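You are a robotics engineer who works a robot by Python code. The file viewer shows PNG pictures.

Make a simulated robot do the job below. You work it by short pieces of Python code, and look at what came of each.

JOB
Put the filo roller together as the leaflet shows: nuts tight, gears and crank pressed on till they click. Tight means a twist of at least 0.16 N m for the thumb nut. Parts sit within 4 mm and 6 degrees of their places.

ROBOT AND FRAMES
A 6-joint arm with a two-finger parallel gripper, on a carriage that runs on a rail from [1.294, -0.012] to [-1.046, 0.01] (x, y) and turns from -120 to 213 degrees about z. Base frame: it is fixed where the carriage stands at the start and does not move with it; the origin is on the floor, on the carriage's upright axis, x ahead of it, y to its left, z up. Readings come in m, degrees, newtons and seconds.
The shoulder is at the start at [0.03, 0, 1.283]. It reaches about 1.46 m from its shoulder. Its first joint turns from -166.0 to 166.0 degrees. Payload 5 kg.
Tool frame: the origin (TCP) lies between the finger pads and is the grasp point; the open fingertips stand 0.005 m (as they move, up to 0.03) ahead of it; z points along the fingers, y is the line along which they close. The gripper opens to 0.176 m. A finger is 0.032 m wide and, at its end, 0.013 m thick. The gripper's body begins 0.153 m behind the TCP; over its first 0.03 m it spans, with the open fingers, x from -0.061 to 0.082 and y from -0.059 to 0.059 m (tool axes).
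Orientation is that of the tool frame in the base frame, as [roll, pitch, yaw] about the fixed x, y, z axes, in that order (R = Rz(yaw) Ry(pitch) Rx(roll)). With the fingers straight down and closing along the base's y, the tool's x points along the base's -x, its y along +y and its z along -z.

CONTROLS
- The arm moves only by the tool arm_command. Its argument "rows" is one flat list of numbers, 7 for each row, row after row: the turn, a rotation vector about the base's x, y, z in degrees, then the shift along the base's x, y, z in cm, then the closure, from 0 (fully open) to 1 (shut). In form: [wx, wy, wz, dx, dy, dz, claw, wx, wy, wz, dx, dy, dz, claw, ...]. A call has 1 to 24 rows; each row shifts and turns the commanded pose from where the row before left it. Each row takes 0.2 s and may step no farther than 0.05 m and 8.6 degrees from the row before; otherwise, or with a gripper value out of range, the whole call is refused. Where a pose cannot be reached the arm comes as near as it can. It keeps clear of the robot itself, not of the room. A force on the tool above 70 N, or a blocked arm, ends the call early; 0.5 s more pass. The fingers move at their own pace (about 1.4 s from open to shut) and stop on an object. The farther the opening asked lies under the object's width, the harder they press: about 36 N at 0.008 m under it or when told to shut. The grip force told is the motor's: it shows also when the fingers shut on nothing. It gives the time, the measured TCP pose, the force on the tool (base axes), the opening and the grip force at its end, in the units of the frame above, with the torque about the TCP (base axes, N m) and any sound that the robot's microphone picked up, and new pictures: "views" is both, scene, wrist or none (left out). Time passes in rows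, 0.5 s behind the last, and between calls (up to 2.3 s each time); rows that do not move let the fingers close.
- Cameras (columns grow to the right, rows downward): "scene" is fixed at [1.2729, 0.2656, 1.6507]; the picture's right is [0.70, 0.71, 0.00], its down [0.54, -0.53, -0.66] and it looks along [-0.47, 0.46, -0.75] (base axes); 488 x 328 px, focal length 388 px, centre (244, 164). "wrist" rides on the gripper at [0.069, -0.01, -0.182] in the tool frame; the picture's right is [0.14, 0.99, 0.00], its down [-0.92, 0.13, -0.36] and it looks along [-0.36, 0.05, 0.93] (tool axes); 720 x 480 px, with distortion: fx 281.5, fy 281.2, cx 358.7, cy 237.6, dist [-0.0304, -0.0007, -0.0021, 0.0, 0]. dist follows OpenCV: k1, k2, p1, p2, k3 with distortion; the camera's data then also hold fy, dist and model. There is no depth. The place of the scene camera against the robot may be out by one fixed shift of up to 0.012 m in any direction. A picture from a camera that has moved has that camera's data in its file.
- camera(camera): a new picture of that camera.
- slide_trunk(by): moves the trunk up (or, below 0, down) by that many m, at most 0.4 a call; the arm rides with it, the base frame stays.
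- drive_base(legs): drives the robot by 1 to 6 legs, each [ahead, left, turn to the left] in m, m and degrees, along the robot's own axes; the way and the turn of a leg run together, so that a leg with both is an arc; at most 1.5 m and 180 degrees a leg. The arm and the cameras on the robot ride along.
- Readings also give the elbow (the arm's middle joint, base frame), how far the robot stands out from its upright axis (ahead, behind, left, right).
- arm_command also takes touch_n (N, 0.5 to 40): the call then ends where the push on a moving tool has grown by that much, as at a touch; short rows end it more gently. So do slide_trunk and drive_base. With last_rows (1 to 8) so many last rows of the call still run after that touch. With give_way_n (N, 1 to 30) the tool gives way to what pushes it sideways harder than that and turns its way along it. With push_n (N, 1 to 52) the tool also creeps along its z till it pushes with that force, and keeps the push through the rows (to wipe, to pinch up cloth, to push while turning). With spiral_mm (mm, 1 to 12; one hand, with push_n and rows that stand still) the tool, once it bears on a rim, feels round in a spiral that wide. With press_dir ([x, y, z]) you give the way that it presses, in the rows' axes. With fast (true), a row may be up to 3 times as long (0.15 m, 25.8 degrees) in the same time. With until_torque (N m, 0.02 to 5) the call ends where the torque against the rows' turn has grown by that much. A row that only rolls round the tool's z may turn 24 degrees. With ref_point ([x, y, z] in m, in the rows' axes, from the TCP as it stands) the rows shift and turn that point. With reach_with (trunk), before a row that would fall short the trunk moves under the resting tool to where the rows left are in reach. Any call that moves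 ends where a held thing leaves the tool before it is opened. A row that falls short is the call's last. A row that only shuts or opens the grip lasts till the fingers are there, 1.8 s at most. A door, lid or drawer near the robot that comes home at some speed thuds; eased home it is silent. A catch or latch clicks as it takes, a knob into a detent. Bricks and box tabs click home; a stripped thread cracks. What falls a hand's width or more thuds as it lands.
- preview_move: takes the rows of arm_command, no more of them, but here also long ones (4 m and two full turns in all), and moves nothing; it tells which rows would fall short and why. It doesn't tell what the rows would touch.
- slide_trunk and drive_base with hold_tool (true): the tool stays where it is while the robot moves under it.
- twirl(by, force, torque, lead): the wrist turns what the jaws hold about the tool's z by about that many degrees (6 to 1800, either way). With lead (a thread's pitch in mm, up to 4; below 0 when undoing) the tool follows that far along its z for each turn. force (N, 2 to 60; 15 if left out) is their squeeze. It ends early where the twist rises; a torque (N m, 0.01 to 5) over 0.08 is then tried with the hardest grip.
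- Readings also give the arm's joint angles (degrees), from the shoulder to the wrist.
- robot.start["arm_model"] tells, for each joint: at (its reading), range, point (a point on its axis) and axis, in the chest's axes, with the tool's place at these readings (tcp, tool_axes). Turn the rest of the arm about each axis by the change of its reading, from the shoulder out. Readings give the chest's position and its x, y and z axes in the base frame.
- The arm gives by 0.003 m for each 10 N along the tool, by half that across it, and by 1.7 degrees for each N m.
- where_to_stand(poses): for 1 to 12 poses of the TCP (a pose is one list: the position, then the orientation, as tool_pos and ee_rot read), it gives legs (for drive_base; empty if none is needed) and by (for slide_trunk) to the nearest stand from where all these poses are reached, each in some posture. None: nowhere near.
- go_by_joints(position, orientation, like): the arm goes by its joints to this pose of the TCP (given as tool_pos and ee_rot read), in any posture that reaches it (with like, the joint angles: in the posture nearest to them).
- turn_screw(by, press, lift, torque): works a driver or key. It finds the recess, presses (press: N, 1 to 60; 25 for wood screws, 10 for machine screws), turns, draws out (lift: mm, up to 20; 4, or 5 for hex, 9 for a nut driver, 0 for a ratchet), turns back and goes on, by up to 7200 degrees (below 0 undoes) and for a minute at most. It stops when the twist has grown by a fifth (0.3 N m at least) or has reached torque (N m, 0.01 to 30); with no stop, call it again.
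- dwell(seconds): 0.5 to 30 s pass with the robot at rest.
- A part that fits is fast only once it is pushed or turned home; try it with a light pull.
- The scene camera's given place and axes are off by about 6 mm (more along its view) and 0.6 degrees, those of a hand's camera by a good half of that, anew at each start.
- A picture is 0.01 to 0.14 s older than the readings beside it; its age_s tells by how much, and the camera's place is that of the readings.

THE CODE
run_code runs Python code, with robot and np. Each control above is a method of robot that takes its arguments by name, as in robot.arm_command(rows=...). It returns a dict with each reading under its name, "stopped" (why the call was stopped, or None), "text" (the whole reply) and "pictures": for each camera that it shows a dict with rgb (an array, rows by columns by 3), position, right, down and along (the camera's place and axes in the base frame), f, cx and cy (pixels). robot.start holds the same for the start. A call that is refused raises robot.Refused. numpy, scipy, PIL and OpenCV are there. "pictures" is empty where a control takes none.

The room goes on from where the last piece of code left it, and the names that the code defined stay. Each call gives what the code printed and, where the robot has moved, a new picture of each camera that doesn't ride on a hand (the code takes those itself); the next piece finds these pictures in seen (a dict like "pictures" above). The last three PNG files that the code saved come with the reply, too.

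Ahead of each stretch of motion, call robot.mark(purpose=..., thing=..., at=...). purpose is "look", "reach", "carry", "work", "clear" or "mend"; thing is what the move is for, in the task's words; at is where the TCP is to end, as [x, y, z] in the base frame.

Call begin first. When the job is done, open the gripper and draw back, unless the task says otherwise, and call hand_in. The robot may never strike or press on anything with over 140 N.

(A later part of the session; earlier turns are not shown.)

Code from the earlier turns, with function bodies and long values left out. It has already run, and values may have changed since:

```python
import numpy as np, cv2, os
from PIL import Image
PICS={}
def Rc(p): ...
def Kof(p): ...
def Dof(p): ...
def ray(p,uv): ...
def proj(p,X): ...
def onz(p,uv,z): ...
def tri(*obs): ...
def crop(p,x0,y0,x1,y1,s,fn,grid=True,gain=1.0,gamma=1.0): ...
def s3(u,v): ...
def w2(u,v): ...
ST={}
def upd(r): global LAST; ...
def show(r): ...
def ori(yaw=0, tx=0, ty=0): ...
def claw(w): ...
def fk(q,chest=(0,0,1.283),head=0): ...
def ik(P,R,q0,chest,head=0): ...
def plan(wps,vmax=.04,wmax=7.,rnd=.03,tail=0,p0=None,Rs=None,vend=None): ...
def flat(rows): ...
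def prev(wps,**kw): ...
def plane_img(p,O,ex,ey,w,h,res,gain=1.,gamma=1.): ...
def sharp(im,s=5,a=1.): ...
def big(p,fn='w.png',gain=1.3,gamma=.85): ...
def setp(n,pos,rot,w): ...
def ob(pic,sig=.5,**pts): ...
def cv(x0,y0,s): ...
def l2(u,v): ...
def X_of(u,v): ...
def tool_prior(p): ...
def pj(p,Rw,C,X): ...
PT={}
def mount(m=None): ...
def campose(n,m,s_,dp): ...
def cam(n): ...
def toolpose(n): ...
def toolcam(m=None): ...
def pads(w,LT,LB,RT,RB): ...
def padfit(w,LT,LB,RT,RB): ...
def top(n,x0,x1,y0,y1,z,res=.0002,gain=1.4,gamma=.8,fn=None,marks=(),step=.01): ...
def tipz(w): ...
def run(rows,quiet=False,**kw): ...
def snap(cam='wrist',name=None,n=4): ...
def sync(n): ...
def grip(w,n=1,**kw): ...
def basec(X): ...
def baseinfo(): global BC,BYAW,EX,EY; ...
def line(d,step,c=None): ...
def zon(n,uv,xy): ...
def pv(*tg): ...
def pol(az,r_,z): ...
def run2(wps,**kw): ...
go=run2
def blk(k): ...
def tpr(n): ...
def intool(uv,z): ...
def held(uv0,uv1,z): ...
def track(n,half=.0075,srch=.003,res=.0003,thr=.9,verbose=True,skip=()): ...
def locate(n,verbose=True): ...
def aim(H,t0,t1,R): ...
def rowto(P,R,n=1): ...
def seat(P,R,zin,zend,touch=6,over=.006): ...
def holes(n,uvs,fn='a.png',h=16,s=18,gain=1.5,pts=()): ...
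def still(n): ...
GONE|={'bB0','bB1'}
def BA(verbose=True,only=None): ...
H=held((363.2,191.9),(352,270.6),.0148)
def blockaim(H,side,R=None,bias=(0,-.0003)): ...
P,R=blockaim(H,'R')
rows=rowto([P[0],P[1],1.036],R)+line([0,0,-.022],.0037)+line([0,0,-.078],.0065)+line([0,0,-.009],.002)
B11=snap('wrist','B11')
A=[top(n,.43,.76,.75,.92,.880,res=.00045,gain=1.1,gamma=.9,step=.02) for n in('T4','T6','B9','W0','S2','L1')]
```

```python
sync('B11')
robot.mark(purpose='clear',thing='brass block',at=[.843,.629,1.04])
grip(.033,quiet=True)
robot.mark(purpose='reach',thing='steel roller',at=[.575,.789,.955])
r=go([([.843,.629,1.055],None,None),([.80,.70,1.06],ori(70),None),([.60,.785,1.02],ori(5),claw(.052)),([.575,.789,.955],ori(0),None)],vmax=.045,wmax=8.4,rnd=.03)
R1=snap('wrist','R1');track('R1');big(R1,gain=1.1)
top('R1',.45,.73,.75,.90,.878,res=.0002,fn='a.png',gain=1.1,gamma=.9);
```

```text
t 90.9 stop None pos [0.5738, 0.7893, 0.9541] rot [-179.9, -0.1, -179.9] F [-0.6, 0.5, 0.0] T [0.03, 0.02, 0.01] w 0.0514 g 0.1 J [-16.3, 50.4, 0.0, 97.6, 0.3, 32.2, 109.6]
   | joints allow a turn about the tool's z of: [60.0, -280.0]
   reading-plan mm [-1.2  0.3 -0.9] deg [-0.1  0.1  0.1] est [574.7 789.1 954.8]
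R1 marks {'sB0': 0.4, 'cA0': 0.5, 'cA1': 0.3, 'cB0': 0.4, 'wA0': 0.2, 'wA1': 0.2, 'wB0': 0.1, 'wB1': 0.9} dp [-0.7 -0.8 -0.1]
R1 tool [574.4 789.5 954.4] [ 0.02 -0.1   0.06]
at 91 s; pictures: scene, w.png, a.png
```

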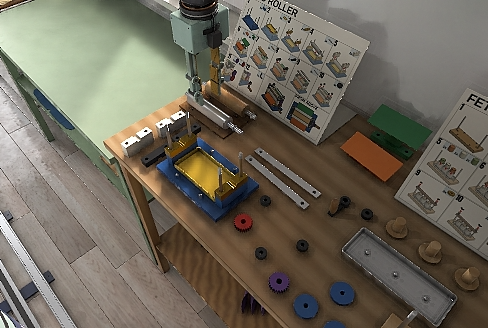

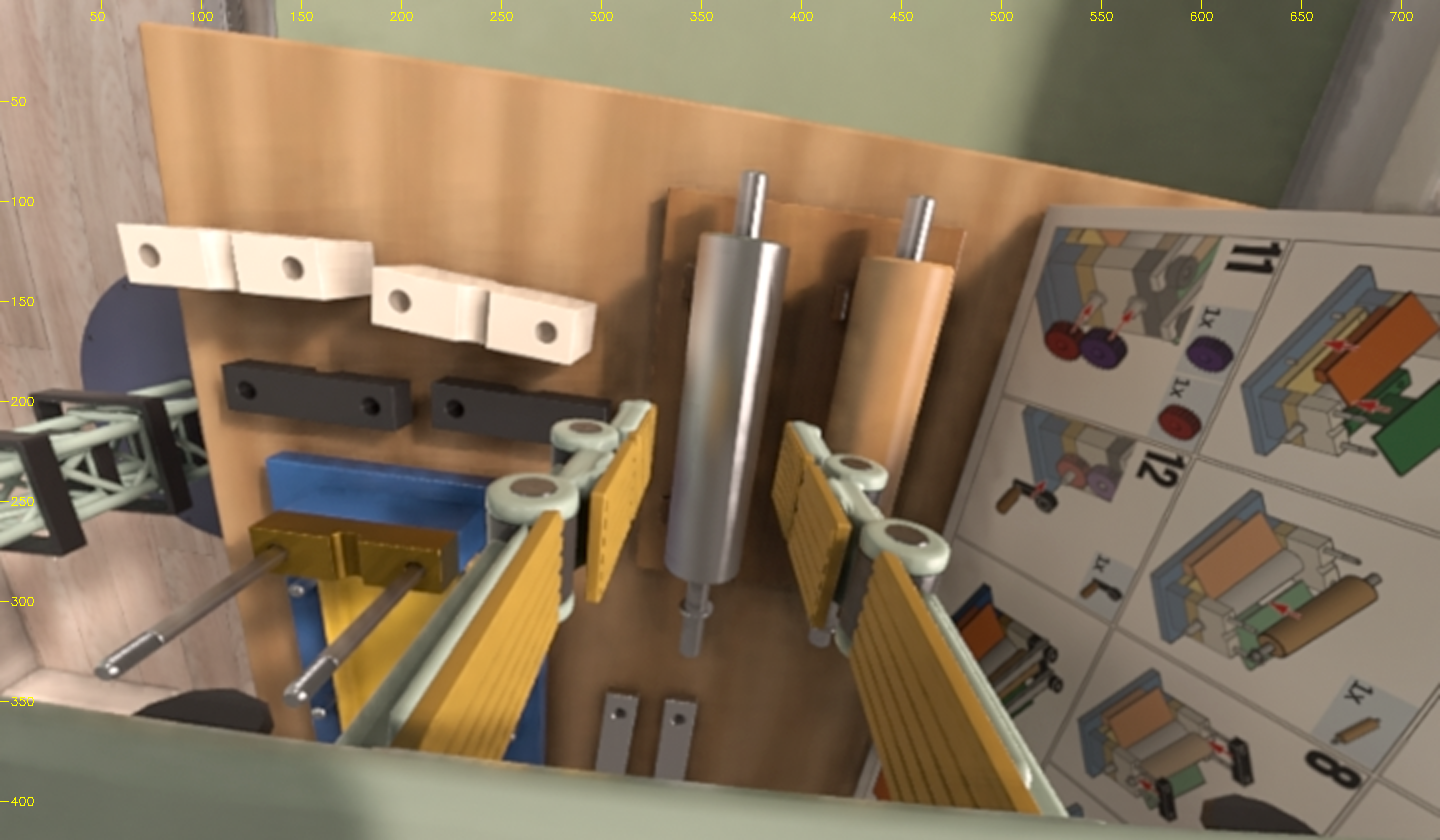

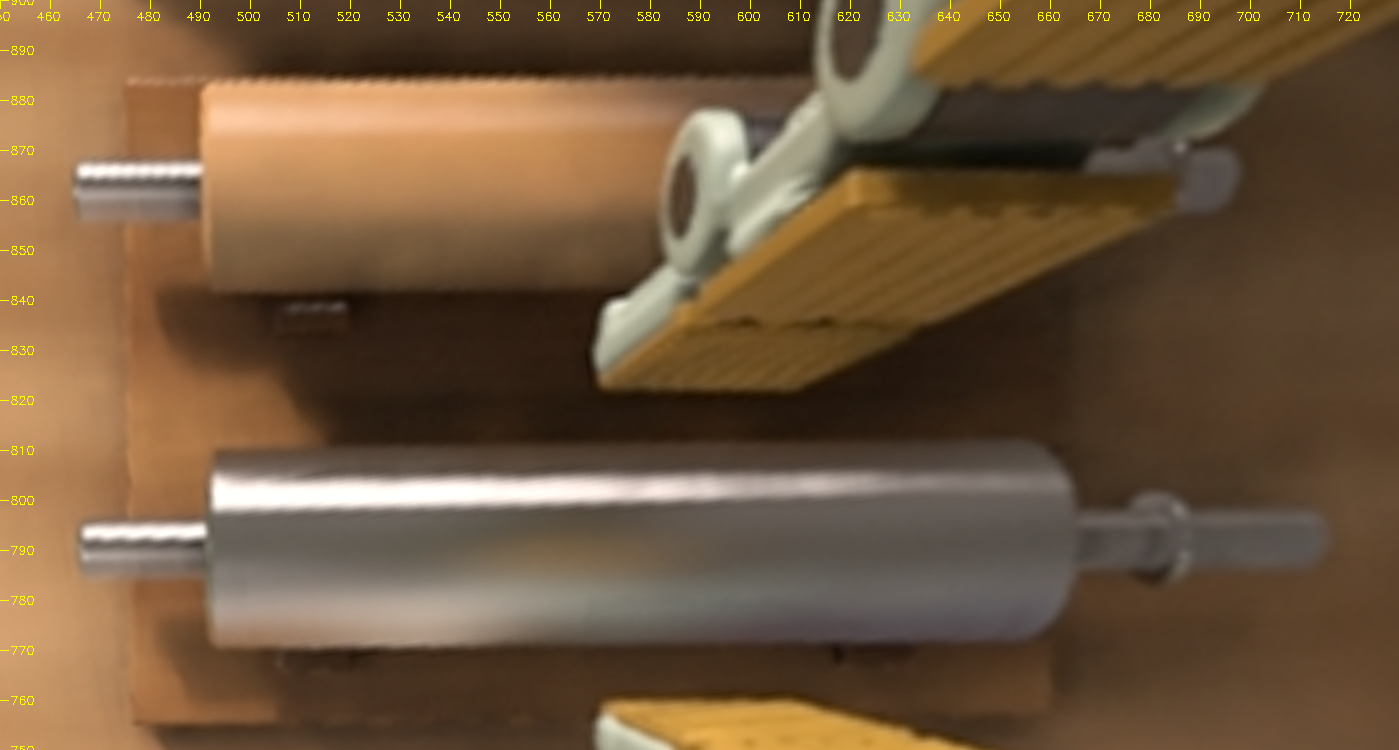

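```python
sync('R1')
g=np.array([.5745,.791,.896])
robot.mark(purpose='reach',thing='steel roller',at=list(g))
r=go([(g+[0,0,.035],ori(.45),claw(.049)),(g,None,None)],vmax=.025,vend=.2)
r=grip(.025)
R2=snap('wrist','R2');track('R2')
assert .036<r['width']<.043
tgt=BC+EX*.0012;tgt[2]=.985
robot.mark(purpose='carry',thing='steel roller',at=list(tgt))
r=go([([.577,.79,.99],None,None),([.66,.755,1.065],None,None),([tgt[0],tgt[1]+.01,1.065],ori(BYAW),None),([tgt[0],tgt[1],1.03],None,None),(tgt,None,None)],vmax=.03,rnd=.03,vend=.2)
R3=snap('wrist','R3');track('R3');big(R3,gain=1.1)
```

```text
t 92.4 stop None pos [0.5746, 0.7888, 0.8973] rot [-179.8, 0.0, -179.4] F [-0.6, -0.4, 0.6] T [0.02, 0.01, 0.02] w 0.0488 g 0.1 J [-16.2, 54.6, 0.0, 97.2, 0.4, 28.4, 108.9]
   | joints allow a turn about the tool's z of: [60.0, -280.0]
   reading-plan mm [ 0.1 -2.2  1.3] deg [-0.2  -0.    0.15] est [574.5 790.4 896.3]
t 93.1 stop None pos [0.5746, 0.7888, 0.8974] rot [-179.8, 0.0, -179.4] F [-0.1, 0.3, 0.5] T [-0.02, -0.02, -0.05] w 0.0389 g 35.7 J [-16.2, 54.6, 0.0, 97.2, 0.4, 28.4, 108.8]
   | mean force: [0.07, 0.01, -0.17]
   | joints allow a turn about the tool's z of: [60.0, -280.0]
   reading-plan mm [ 0.1 -1.7  1.1] deg [-0.15 -0.    0.11] est [574.5 790.  896.6]
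R2 marks {'cA0': 0.2, 'cA1': 0.2, 'cB0': 0.1, 'wA1': 0.2, 'wB0': 0.2, 'wB1': 1.1} dp [ 0.3 -0.2 -0.1]
R2 tool [575.3 790.1 896.6] [ 0.53 -0.14  0.1 ]
t 97.2 stop None pos [0.7502, 0.6307, 0.9841] rot [180.0, 0.0, -179.4] F [0.0, -0.2, -5.8] T [0.0, 0.04, 0.01] w 0.0389 g 35.6 J [-5.9, 39.2, 0.0, 125.0, 0.5, 15.7, 98.4]
   | joints allow a turn about the tool's z of: [70.0, -270.0]
   reading-plan mm [ 0.6  1.3 -0.9] deg [0.   0.   0.18] est [749.8 629.7 984.8]
R3 marks {'baseBL': 1.4, 'baseFL': 0.3, 'nutB': 0.3, 'pinBL': 0.3, 'pinFL': 0.1, 'red': 0.6, 'sA0': 0.5, 'sB0': 0.2, 'tipBR': 0.4, 'tipFR': 0.3, 'cA0': 0.3, 'cA1': 0.2, 'cB0': 0.2, 'cB1': 0.4, 'sA1': 0.2} dp [ 0.2 -0.2  0. ]
R3 tool [749.9 631.1 984.4] [0.56 0.06 0.08]
at 97 s; pictures: scene, w.png
```

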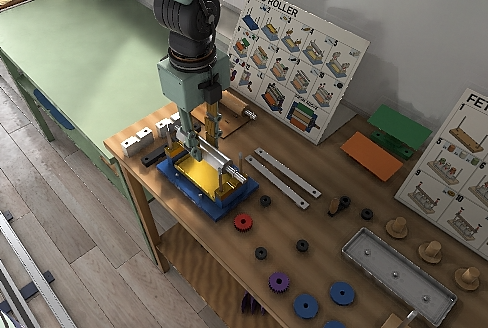

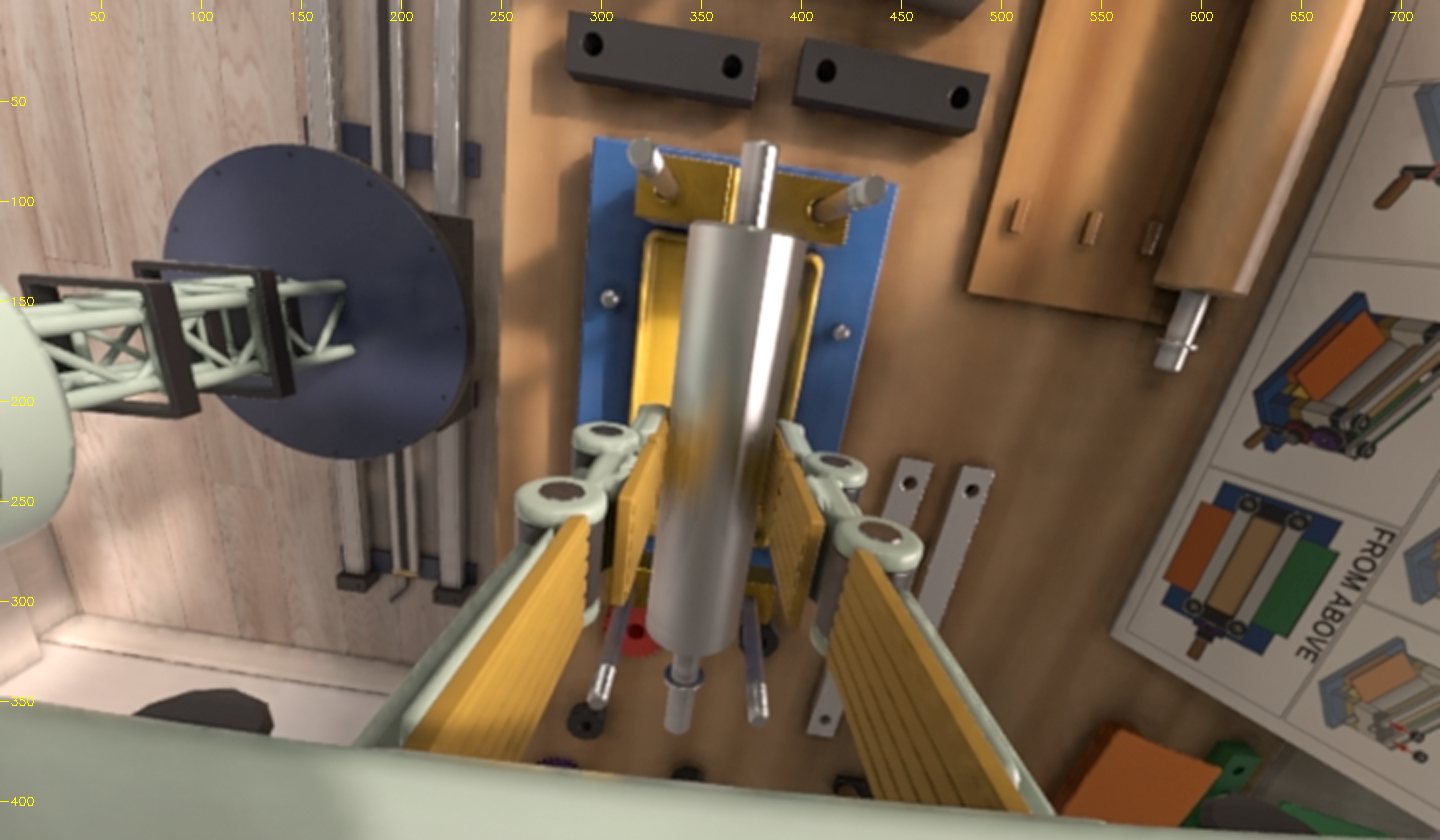

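```python
zt=toolpose('R3')[0][2]-.0186
mk=[BC+EX*d+EY*e for d in(-.1073,-.0833,0,.0833,.1073) for e in(-.02,0,.02)]
A=top('R3',.625,.905,.58,.68,zt,res=.0002,gain=1.1,gamma=.8,marks=mk)
B=top('R3',.625,.905,.58,.68,.9155,res=.0002,gain=1.1,gamma=.8,marks=mk)
Image.fromarray(np.vstack([A,B])).save('a.png')
A=top('T6',.63,.73,.76,.89,.8785,res=.00015,gain=1.2,gamma=.8);B=top('R3',.63,.73,.76,.89,.8785,res=.00015,gain=1.2,gamma=.8)
Image.fromarray(np.hstack([A,B])).save('b.png')
A=top('B11',.63,.87,.57,.69,.9155,res=.0002,gain=1.2,gamma=.8,marks=mk,fn='c.png')
```

```text
at 97 s; pictures: a.png, b.png, c.png
```

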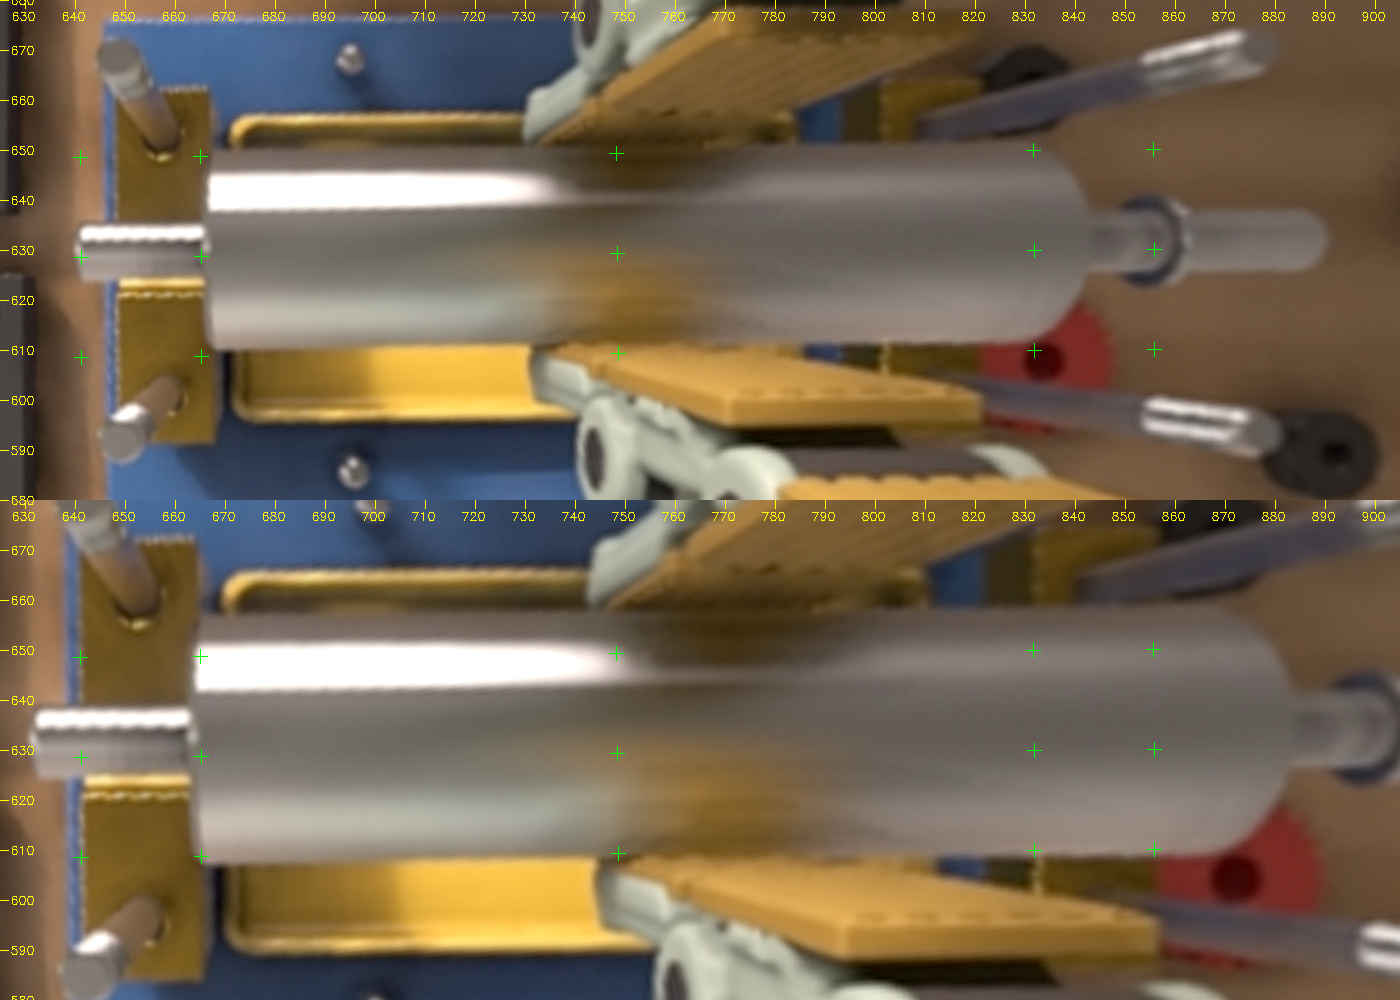

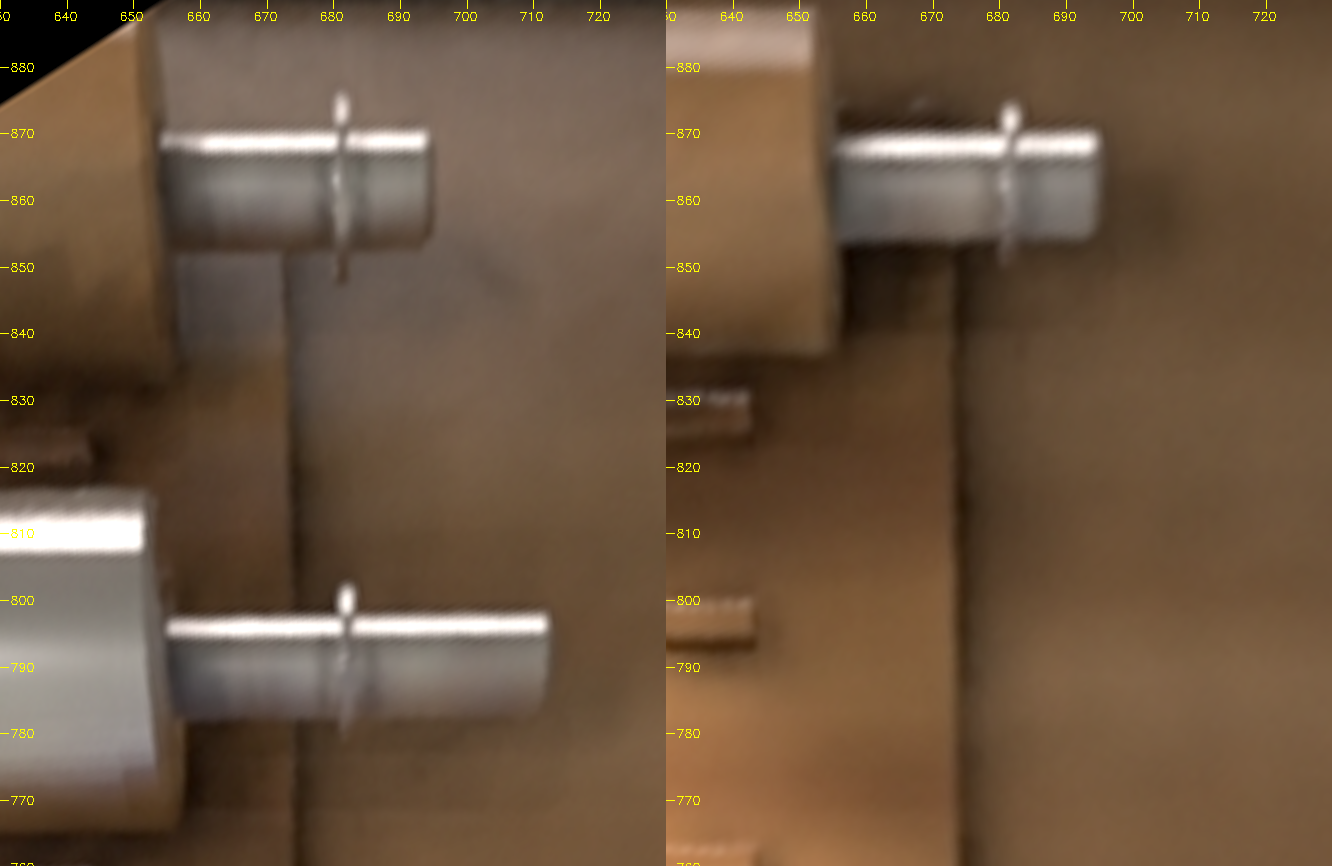

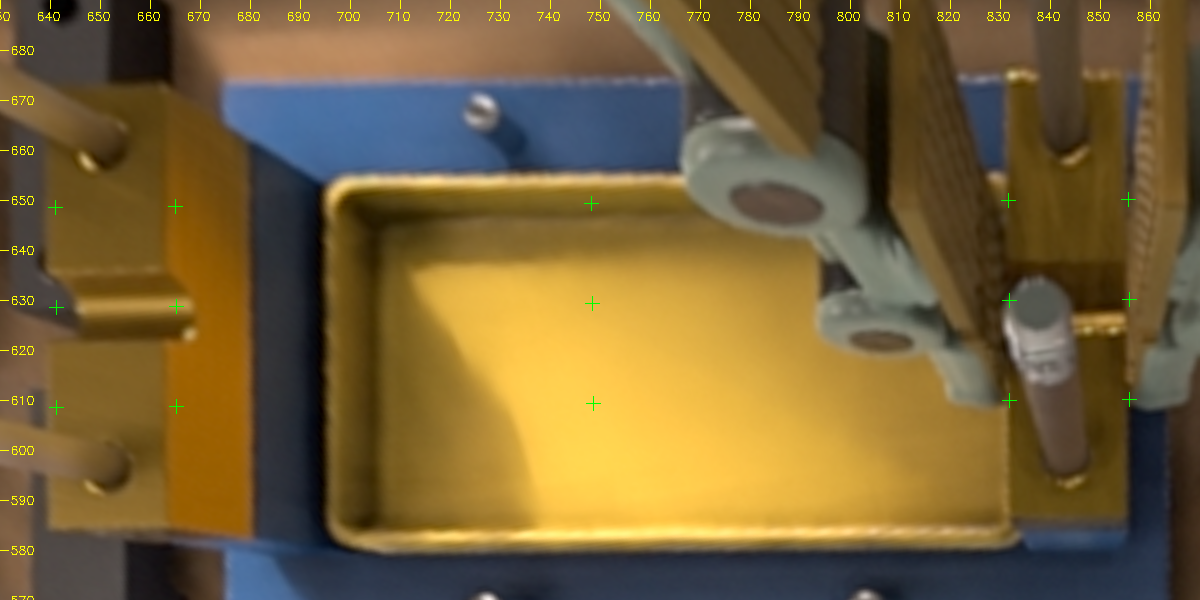

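```python
sync('R3')
P=ST['p']+[.0006,-.0015,0]
robot.mark(purpose='carry',thing='steel roller',at=[P[0],P[1],.934])
rows=rowto([P[0],P[1],.962],ori(BYAW),4)+line([0,0,-.021],.0042)+line([0,0,-.012],.002)
r=run(rows,touch_n=9)
R4=snap('wrist','R4');track('R4')
A=top('R4',.625,.905,.58,.68,.9165,res=.0002,gain=1.1,gamma=.8,marks=mk,fn='a.png')
S5=snap('scene','S5',6);crop(S5,150,120,270,220,10,'b.png',True,1.1,.8)
```

```text
t 100.5 stop stopped in row 14: the force on the tool changed by as much as was asked; the commanded pose now lies on the row's line, as far along as the tool got pos [0.752, 0.6274, 0.9384] rot [180.0, 0.0, -179.4] F [-1.4, 0.6, -5.6] T [-0.08, -0.04, -0.01] w 0.0389 g 35.9 J [-5.9, 43.3, 0.0, 125.5, 0.5, 11.2, 98.4]
   | joints allow a turn about the tool's z of: [70.0, -270.0]
   | stopped in row 14: the force on the tool changed by as much as was asked; the commanded pose now lies on the row's line, as far along as the tool got
   reading-plan mm [ 1.5 -2.2  9.4] deg [-0.   -0.    0.18] est [752.  627.4 938.4]
R4 marks {'baseFL': 0.2, 'pinBL': 0.1, 'red': 0.3, 'sA0': 0.5, 'sB0': 0.1, 'cA1': 0.3, 'cB0': 0.3, 'cB1': 0.3, 'tipFL': 0.3} dp [-0.3  0.4 -0.1]
R4 tool [751.4 628.1 938.9] [0.56 0.05 0.06]
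at 100 s; pictures: scene, a.png, b.png
```

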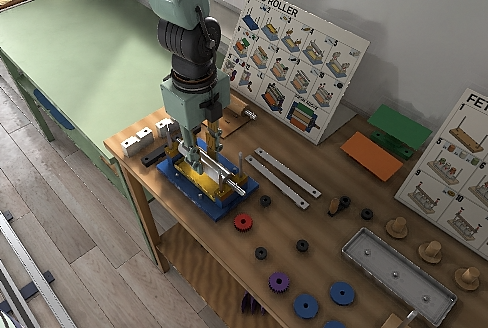

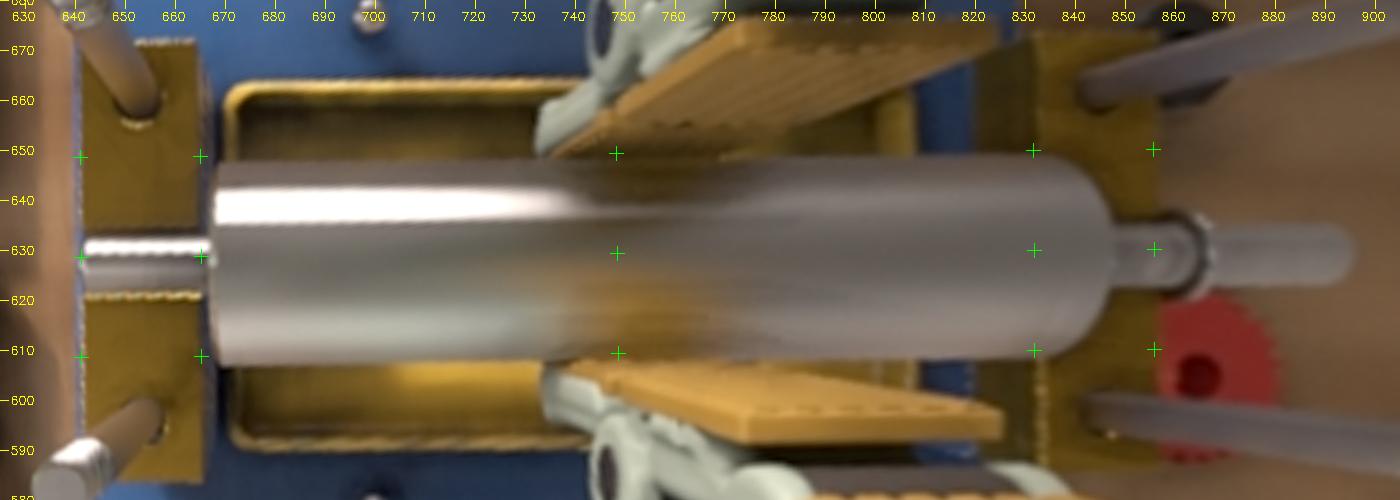

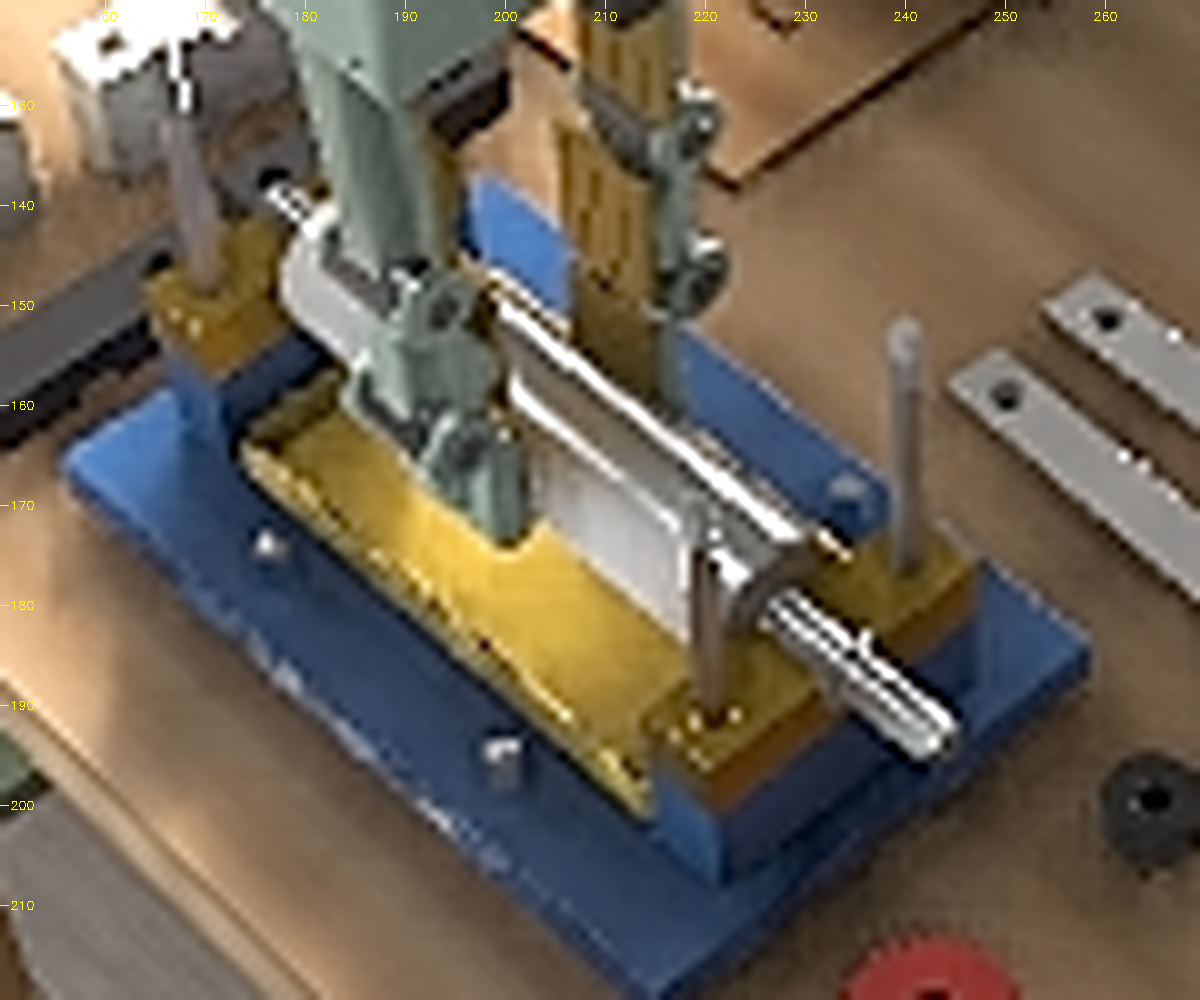

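```python
sync('R4')
rows=rowto(ST['p']+[-.0005,.0012,-.001],ori(BYAW),1)+line([0,0,-.0075],.0015)
r=run(rows,touch_n=9)
R5=snap('wrist','R5');track('R5')
A=top('R5',.625,.905,.58,.68,.9165,res=.0002,gain=1.1,gamma=.8,marks=mk,fn='a.png')
```

```text
t 101.7 stop stopped in row 3: the force on the tool changed by as much as was asked; the commanded pose now lies on the row's line, as far along as the tool got pos [0.7511, 0.6297, 0.9388] rot [180.0, 0.0, -179.4] F [0.0, 0.3, -5.6] T [-0.01, -0.01, 0.0] w 0.0389 g 35.6 J [-5.8, 43.3, 0.0, 125.4, 0.7, 11.3, 98.2]
   | joints allow a turn about the tool's z of: [70.0, -270.0]
   | stopped in row 3: the force on the tool changed by as much as was asked; the commanded pose now lies on the row's line, as far along as the tool got
   reading-plan mm [0.2 0.4 8.4] deg [-0.    0.    0.18] est [751.1 629.7 938.8]
R5 marks {'baseFL': 0.6, 'pinBL': 0.4, 'pinFL': 0.3, 'red': 0.3, 'sA0': 0.4, 'sB0': 0.3, 'cB0': 0.2, 'cB1': 0.2, 'tipFL': 0.4} dp [-0.3 -0.7  0.2]
R5 tool [751.2 629.4 938.8] [0.56 0.02 0.07]
at 102 s; pictures: scene, a.png
```

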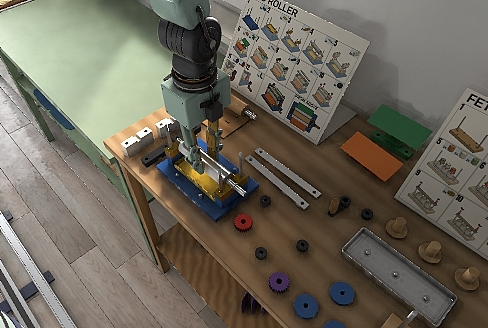

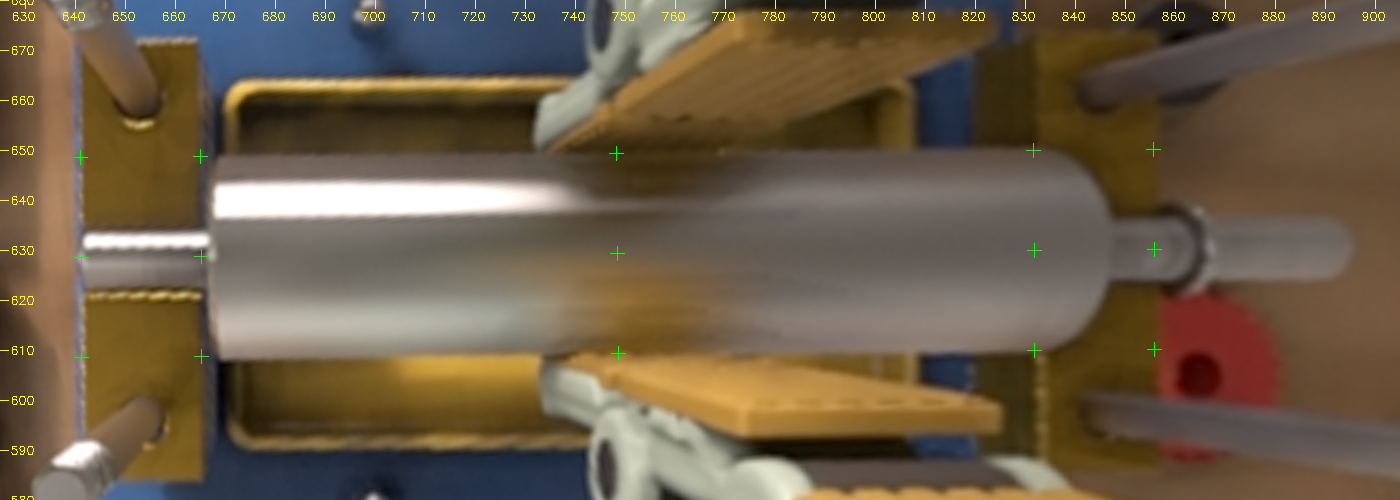

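```python
S6=snap('scene','S6',8)
def overlay(n,x0,y0,x1,y1,s,fn,curves,gain=1.1):
    crop(PICS[n],x0,y0,x1,y1,s,fn,True,gain,.8);im=np.array(Image.open(fn))
    for X,col in curves:
        q=(np.atleast_2d(proj(cam(n),X))-[x0,y0]+.5)*s;cv2.polylines(im,[np.round(q*8).astype(np.int32)],False,col,1,cv2.LINE_AA,3)
    Image.fromarray(im).save(fn)
def circ(C,r,u,v): t=np.linspace(0,2*np.pi,40)[:,None];return np.array(C)+r*(np.cos(t)*np.array(u)+np.sin(t)*np.array(v))
EZ=np.array([0,0,1.])
def bpt(a,b,z): X=BC+EX*a+EY*b;X[2]=z;return X
def box(a0,a1,b0,b1,z): return np.array([bpt(a0,b0,z),bpt(a1,b0,z),bpt(a1,b1,z),bpt(a0,b1,z),bpt(a0,b0,z)])
z=.9165
cur=[(circ(bpt(a,0,z),r_,EY,EZ),(0,255,0)) for a,r_ in((-.1065,.006),(-.0805,.02),(.0817,.02),(.109,.009),(.139,.006))]+[(box(.0833,.1073,-.044,.044,z),(255,0,0)),(box(-.0833,-.1073,-.044,.044,z),(255,0,0))]
overlay('S6',160,125,260,205,14,'a.png',cur)
overlay('R5',290,60,450,380,4,'b.png',cur)
```

```text
at 102 s; pictures: a.png, b.png
```

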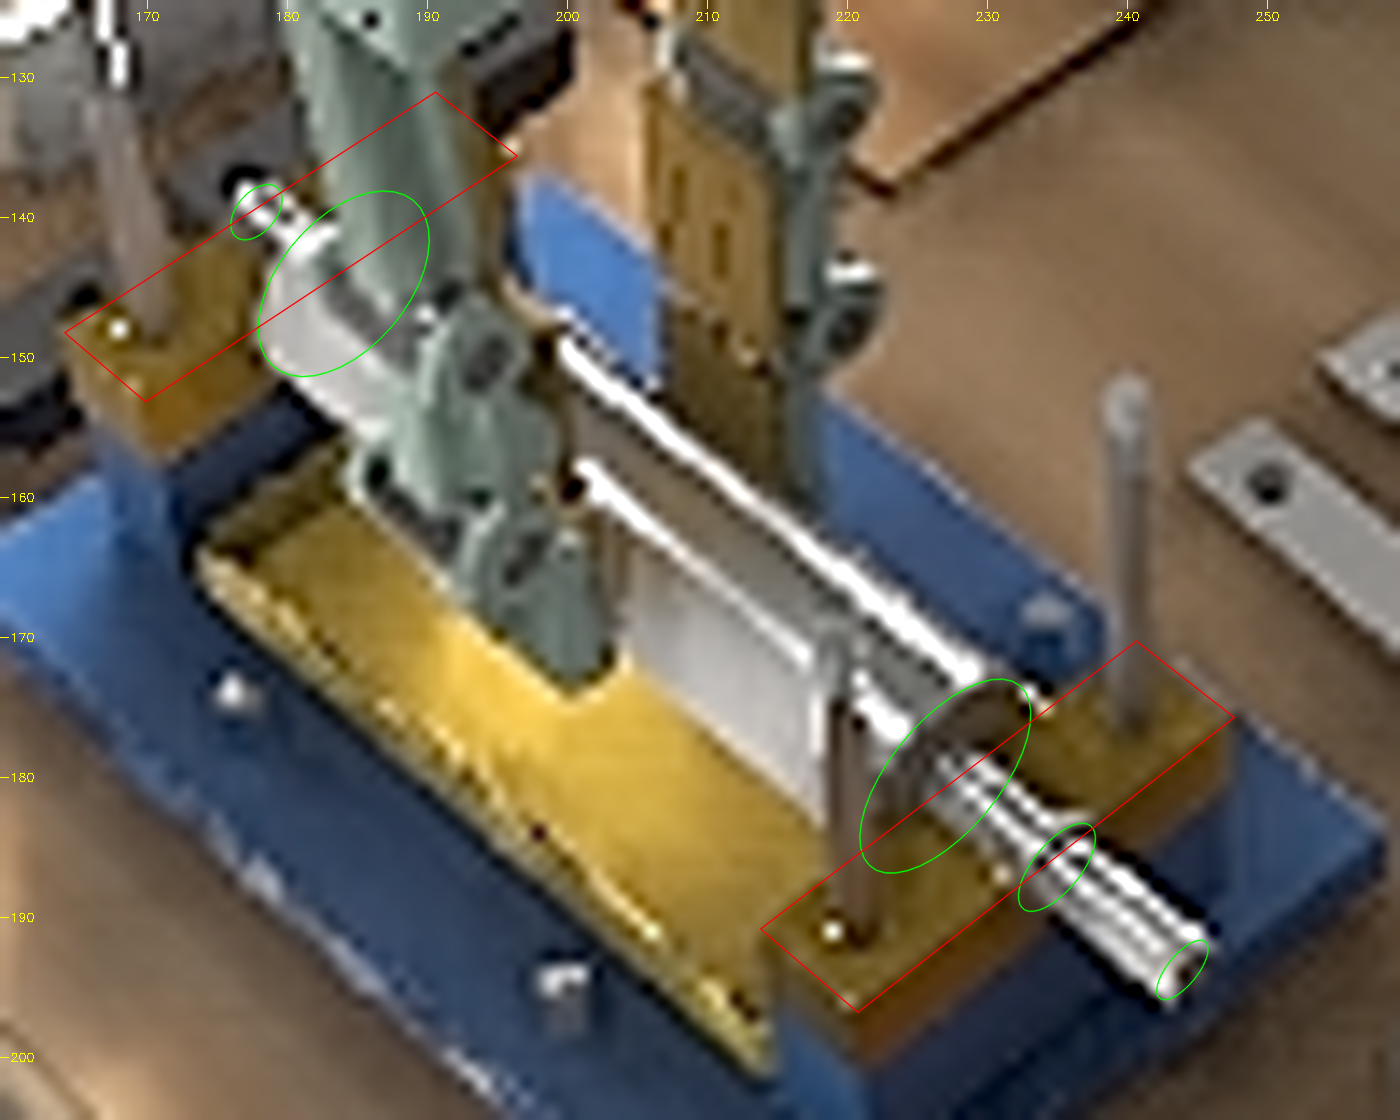

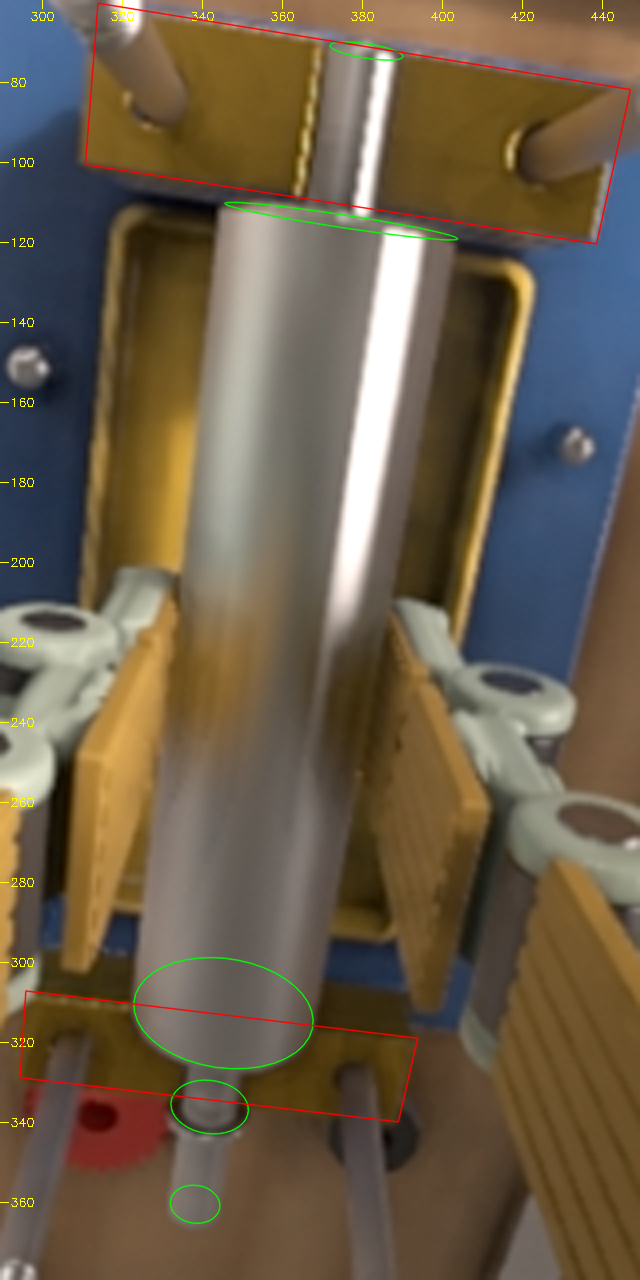

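```python
BA(False)
cA,yA,_=blk('wA');print(cA,yA)
sync('R5')
robot.mark(purpose='clear',thing='steel roller',at=[.751,.629,1.04])
grip(.052,quiet=True)
g=np.array([cA[0],cA[1],.904])
robot.mark(purpose='reach',thing='white block',at=list(g))
r=go([([.751,.629,1.065],None,None),([.56,.58,1.055],ori(80),claw(.036)),(g+[0,0,.06],ori(yA),claw(.033)),(g,None,None)],vmax=.045,wmax=8.4,rnd=.035,vend=.15)
r=grip(.012)
GONE|={'wA0','wA1'}
Wh1=snap('wrist','Wh1');track('Wh1');big(Wh1,gain=1.);holes('Wh1',[(363,192),(352,270)],gain=1.)
```

```text
mount mm [ 4.5  1.4 -4.6] deg [0.23 0.   0.07]
[0.53018172 0.5679587  0.88925044] 92.13193796032256
t 106.6 stop None pos [0.5288, 0.5657, 0.9048] rot [-180.0, 0.1, -88.1] F [0.6, 0.6, -0.1] T [0.03, 0.0, 0.02] w 0.0331 g 0.0 J [-27.1, 47.0, 0.0, 123.0, -0.3, 9.9, 28.9]
   | joints allow a turn about the tool's z of: [140.0, -200.0]
   reading-plan mm [-1.4 -2.3  0.8] deg [ 0.1   0.   -0.23] est [529.8 567.4 904.2]
t 107.4 stop None pos [0.5283, 0.566, 0.905] rot [-180.0, 0.1, -88.1] F [0.4, -0.1, -0.1] T [-0.03, 0.01, 0.0] w 0.0243 g 36.0 J [-27.1, 47.0, 0.0, 122.9, -0.1, 9.9, 28.8]
   | mean force: [-0.24, 0.08, 0.28]
   | joints allow a turn about the tool's z of: [140.0, -200.0]
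   reading-plan mm [-1.5 -1.4  0.8] deg [ 0.07  0.   -0.17] est [529.5 567.  904.4]
Wh1 marks {'baseFL': 0.9, 'pinFL': 0.2, 'pinFR': 0.3, 'cA0': 0.0, 'wB0': 0.3, 'wB1': 0.8} dp [-0.5  0.3 -0.2]
Wh1 tool [529.1 567.6 904.2] [9.196e+01 5.000e-02 6.000e-02]
at 107 s; pictures: scene, w.png, a.png
```

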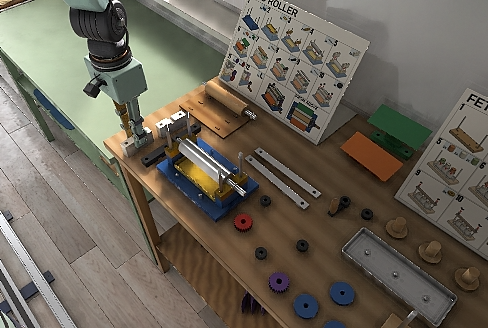

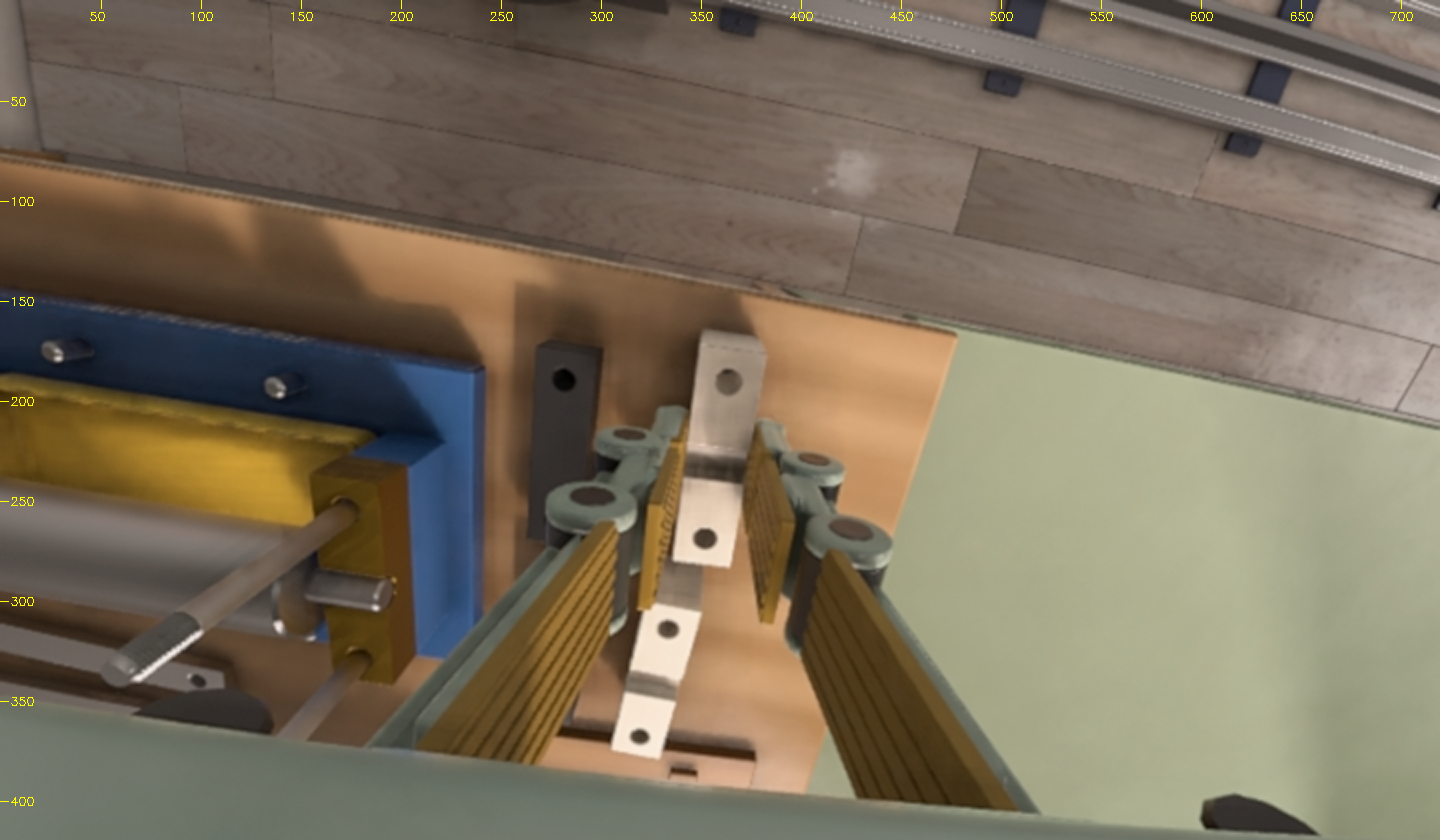

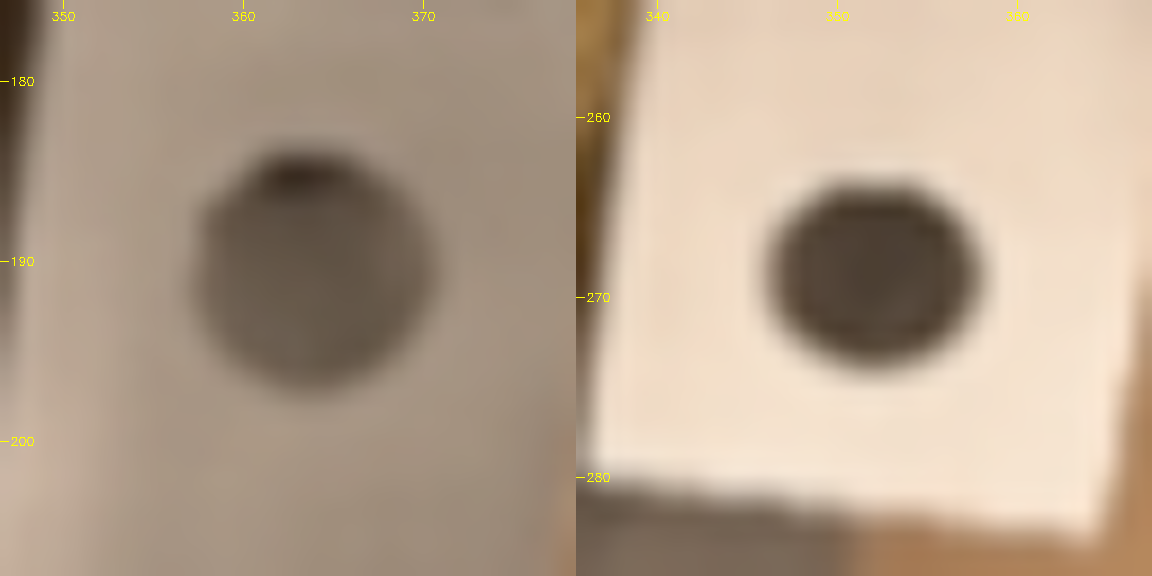

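```python
H=held((363.9,190.6),(352.0,268.8),.0150)
P,R=blockaim(H,'L',bias=(0,-.0002));P[2]=1.064;print(P)
sync('Wh1')
robot.mark(purpose='carry',thing='white block',at=list(P))
r=go([([.53,.568,.98],None,None),([.59,.60,1.085],R,None),([P[0],P[1],1.08],None,None),(P,None,None)],vmax=.04,rnd=.04,vend=.2)
Wh2=snap('wrist','Wh2');track('Wh2');holes('Wh2',[(363,192),(352,270)],gain=1.)
```

```text
held holes [32.1  0.1 15. ] [-31.8  -0.3  15. ] len 63.9 ang 0.31
[0.65315464 0.62868496 1.064     ]
t 109.8 stop None pos [0.6537, 0.6294, 1.0627] rot [-179.9, 0.1, -89.4] F [0.3, 0.4, -0.5] T [0.01, 0.04, 0.0] w 0.0243 g 35.8 J [-14.7, 33.3, 0.0, 121.2, -0.3, 25.4, 17.8]
   | joints allow a turn about the tool's z of: [150.0, -190.0]
   reading-plan mm [ 0.5  0.7 -1.3] deg [ 0.1  -0.1  -0.21] est [ 653.3  628.9 1063.7]
Wh2 marks {'baseBR': 0.1, 'baseFL': 0.8, 'baseFR': 0.1, 'crank': 0.2, 'nutB': 0.3, 'purple': 0.3, 'red': 0.3, 'sA0': 0.1, 'sB0': 0.2, 'sB1': 0.3, 'tipFR': 0.2, 'cA0': 0.1, 'cA1': 0.0, 'cB0': 0.1, 'sA1': 0.2, 'wB0': 0.0} dp [-0.3  0.4 -0.2]
Wh2 tool [ 653.2  629.3 1063.1] [ 9.064e+01  6.000e-02 -1.000e-02]
at 110 s; pictures: scene, a.png
```

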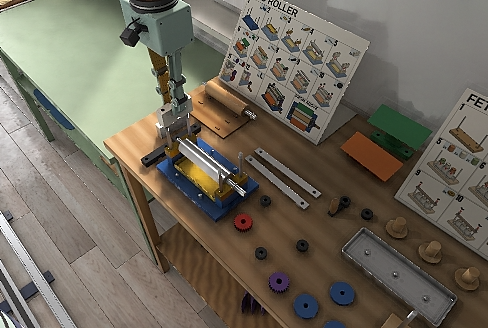

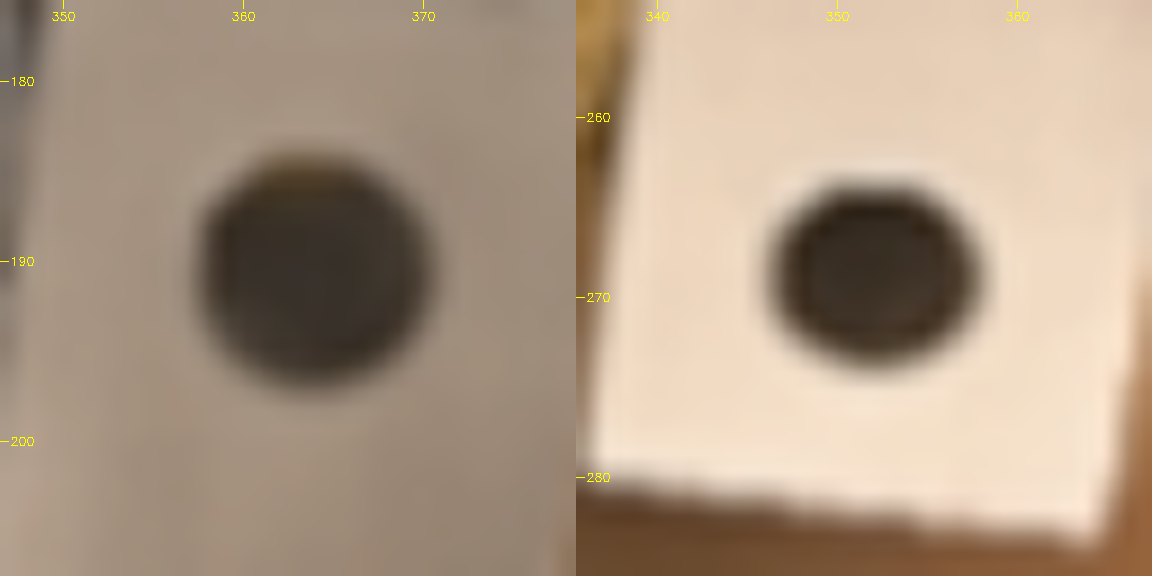

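```python
def slide(P,R,zin,zend,touch=8,over=.005):
    rows=rowto([P[0],P[1],zin+.002],R,max(1,int(np.ceil((ST['p'][2]-zin-.002)/.005))))
    z1=max(zin-.022,zend+.004);rows+=line([0,0,z1-zin-.002],.004)
    if z1>zend+.0041:
        n=24-len(rows)-5;rows+=line([0,0,zend+.004-z1],max(.005,(z1-zend-.004)/n+1e-6))
    rows+=line([0,0,-.004-over],.002)
    assert len(rows)<=24
    return run(rows,touch_n=touch)
sync('Wh2')
robot.mark(purpose='carry',thing='white block',at=[P[0],P[1],.973])
r=slide(P,R,1.0567,.973)
Wh3=snap('wrist','Wh3');track('Wh3');holes('Wh3',[(363,192),(352,270)],gain=1.)
```

```text
t 111.9 stop stopped in row 8: the force on the tool changed by as much as was asked; the commanded pose now lies on the row's line, as far along as the tool got pos [0.6533, 0.6277, 1.0391] rot [-179.9, -0.1, -88.9] F [-0.1, 0.7, 0.3] T [-0.07, 0.02, 0.04] w 0.0243 g 35.7 J [-14.6, 35.2, 0.0, 121.7, -0.1, 23.0, 17.1]
   | joints allow a turn about the tool's z of: [150.0, -190.0]
   | stopped in row 8: the force on the tool changed by as much as was asked; the commanded pose now lies on the row's line, as far along as the tool got
   reading-plan mm [ 0.1 -1.  71.1] deg [-0.1  -0.1   0.29] est [ 653.3  627.7 1039.1]
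Wh3 marks {'baseBR': 0.1, 'baseFL': 1.0, 'baseFR': 0.6, 'crank': 0.2, 'nutB': 0.1, 'purple': 0.5, 'red': 0.0, 'sA0': 0.1, 'sB0': 0.1, 'sB1': 0.2, 'tipFR': 0.3, 'cA0': 0.1, 'cA1': 0.2, 'cB0': 0.1, 'sA1': 0.0, 'wB0': 0.2} dp [ 0.3  0.3 -0.1]
Wh3 tool [ 653.4  628.4 1039.2] [ 9.108e+01 -0.000e+00 -4.000e-02]
at 112 s; pictures: scene, a.png
```

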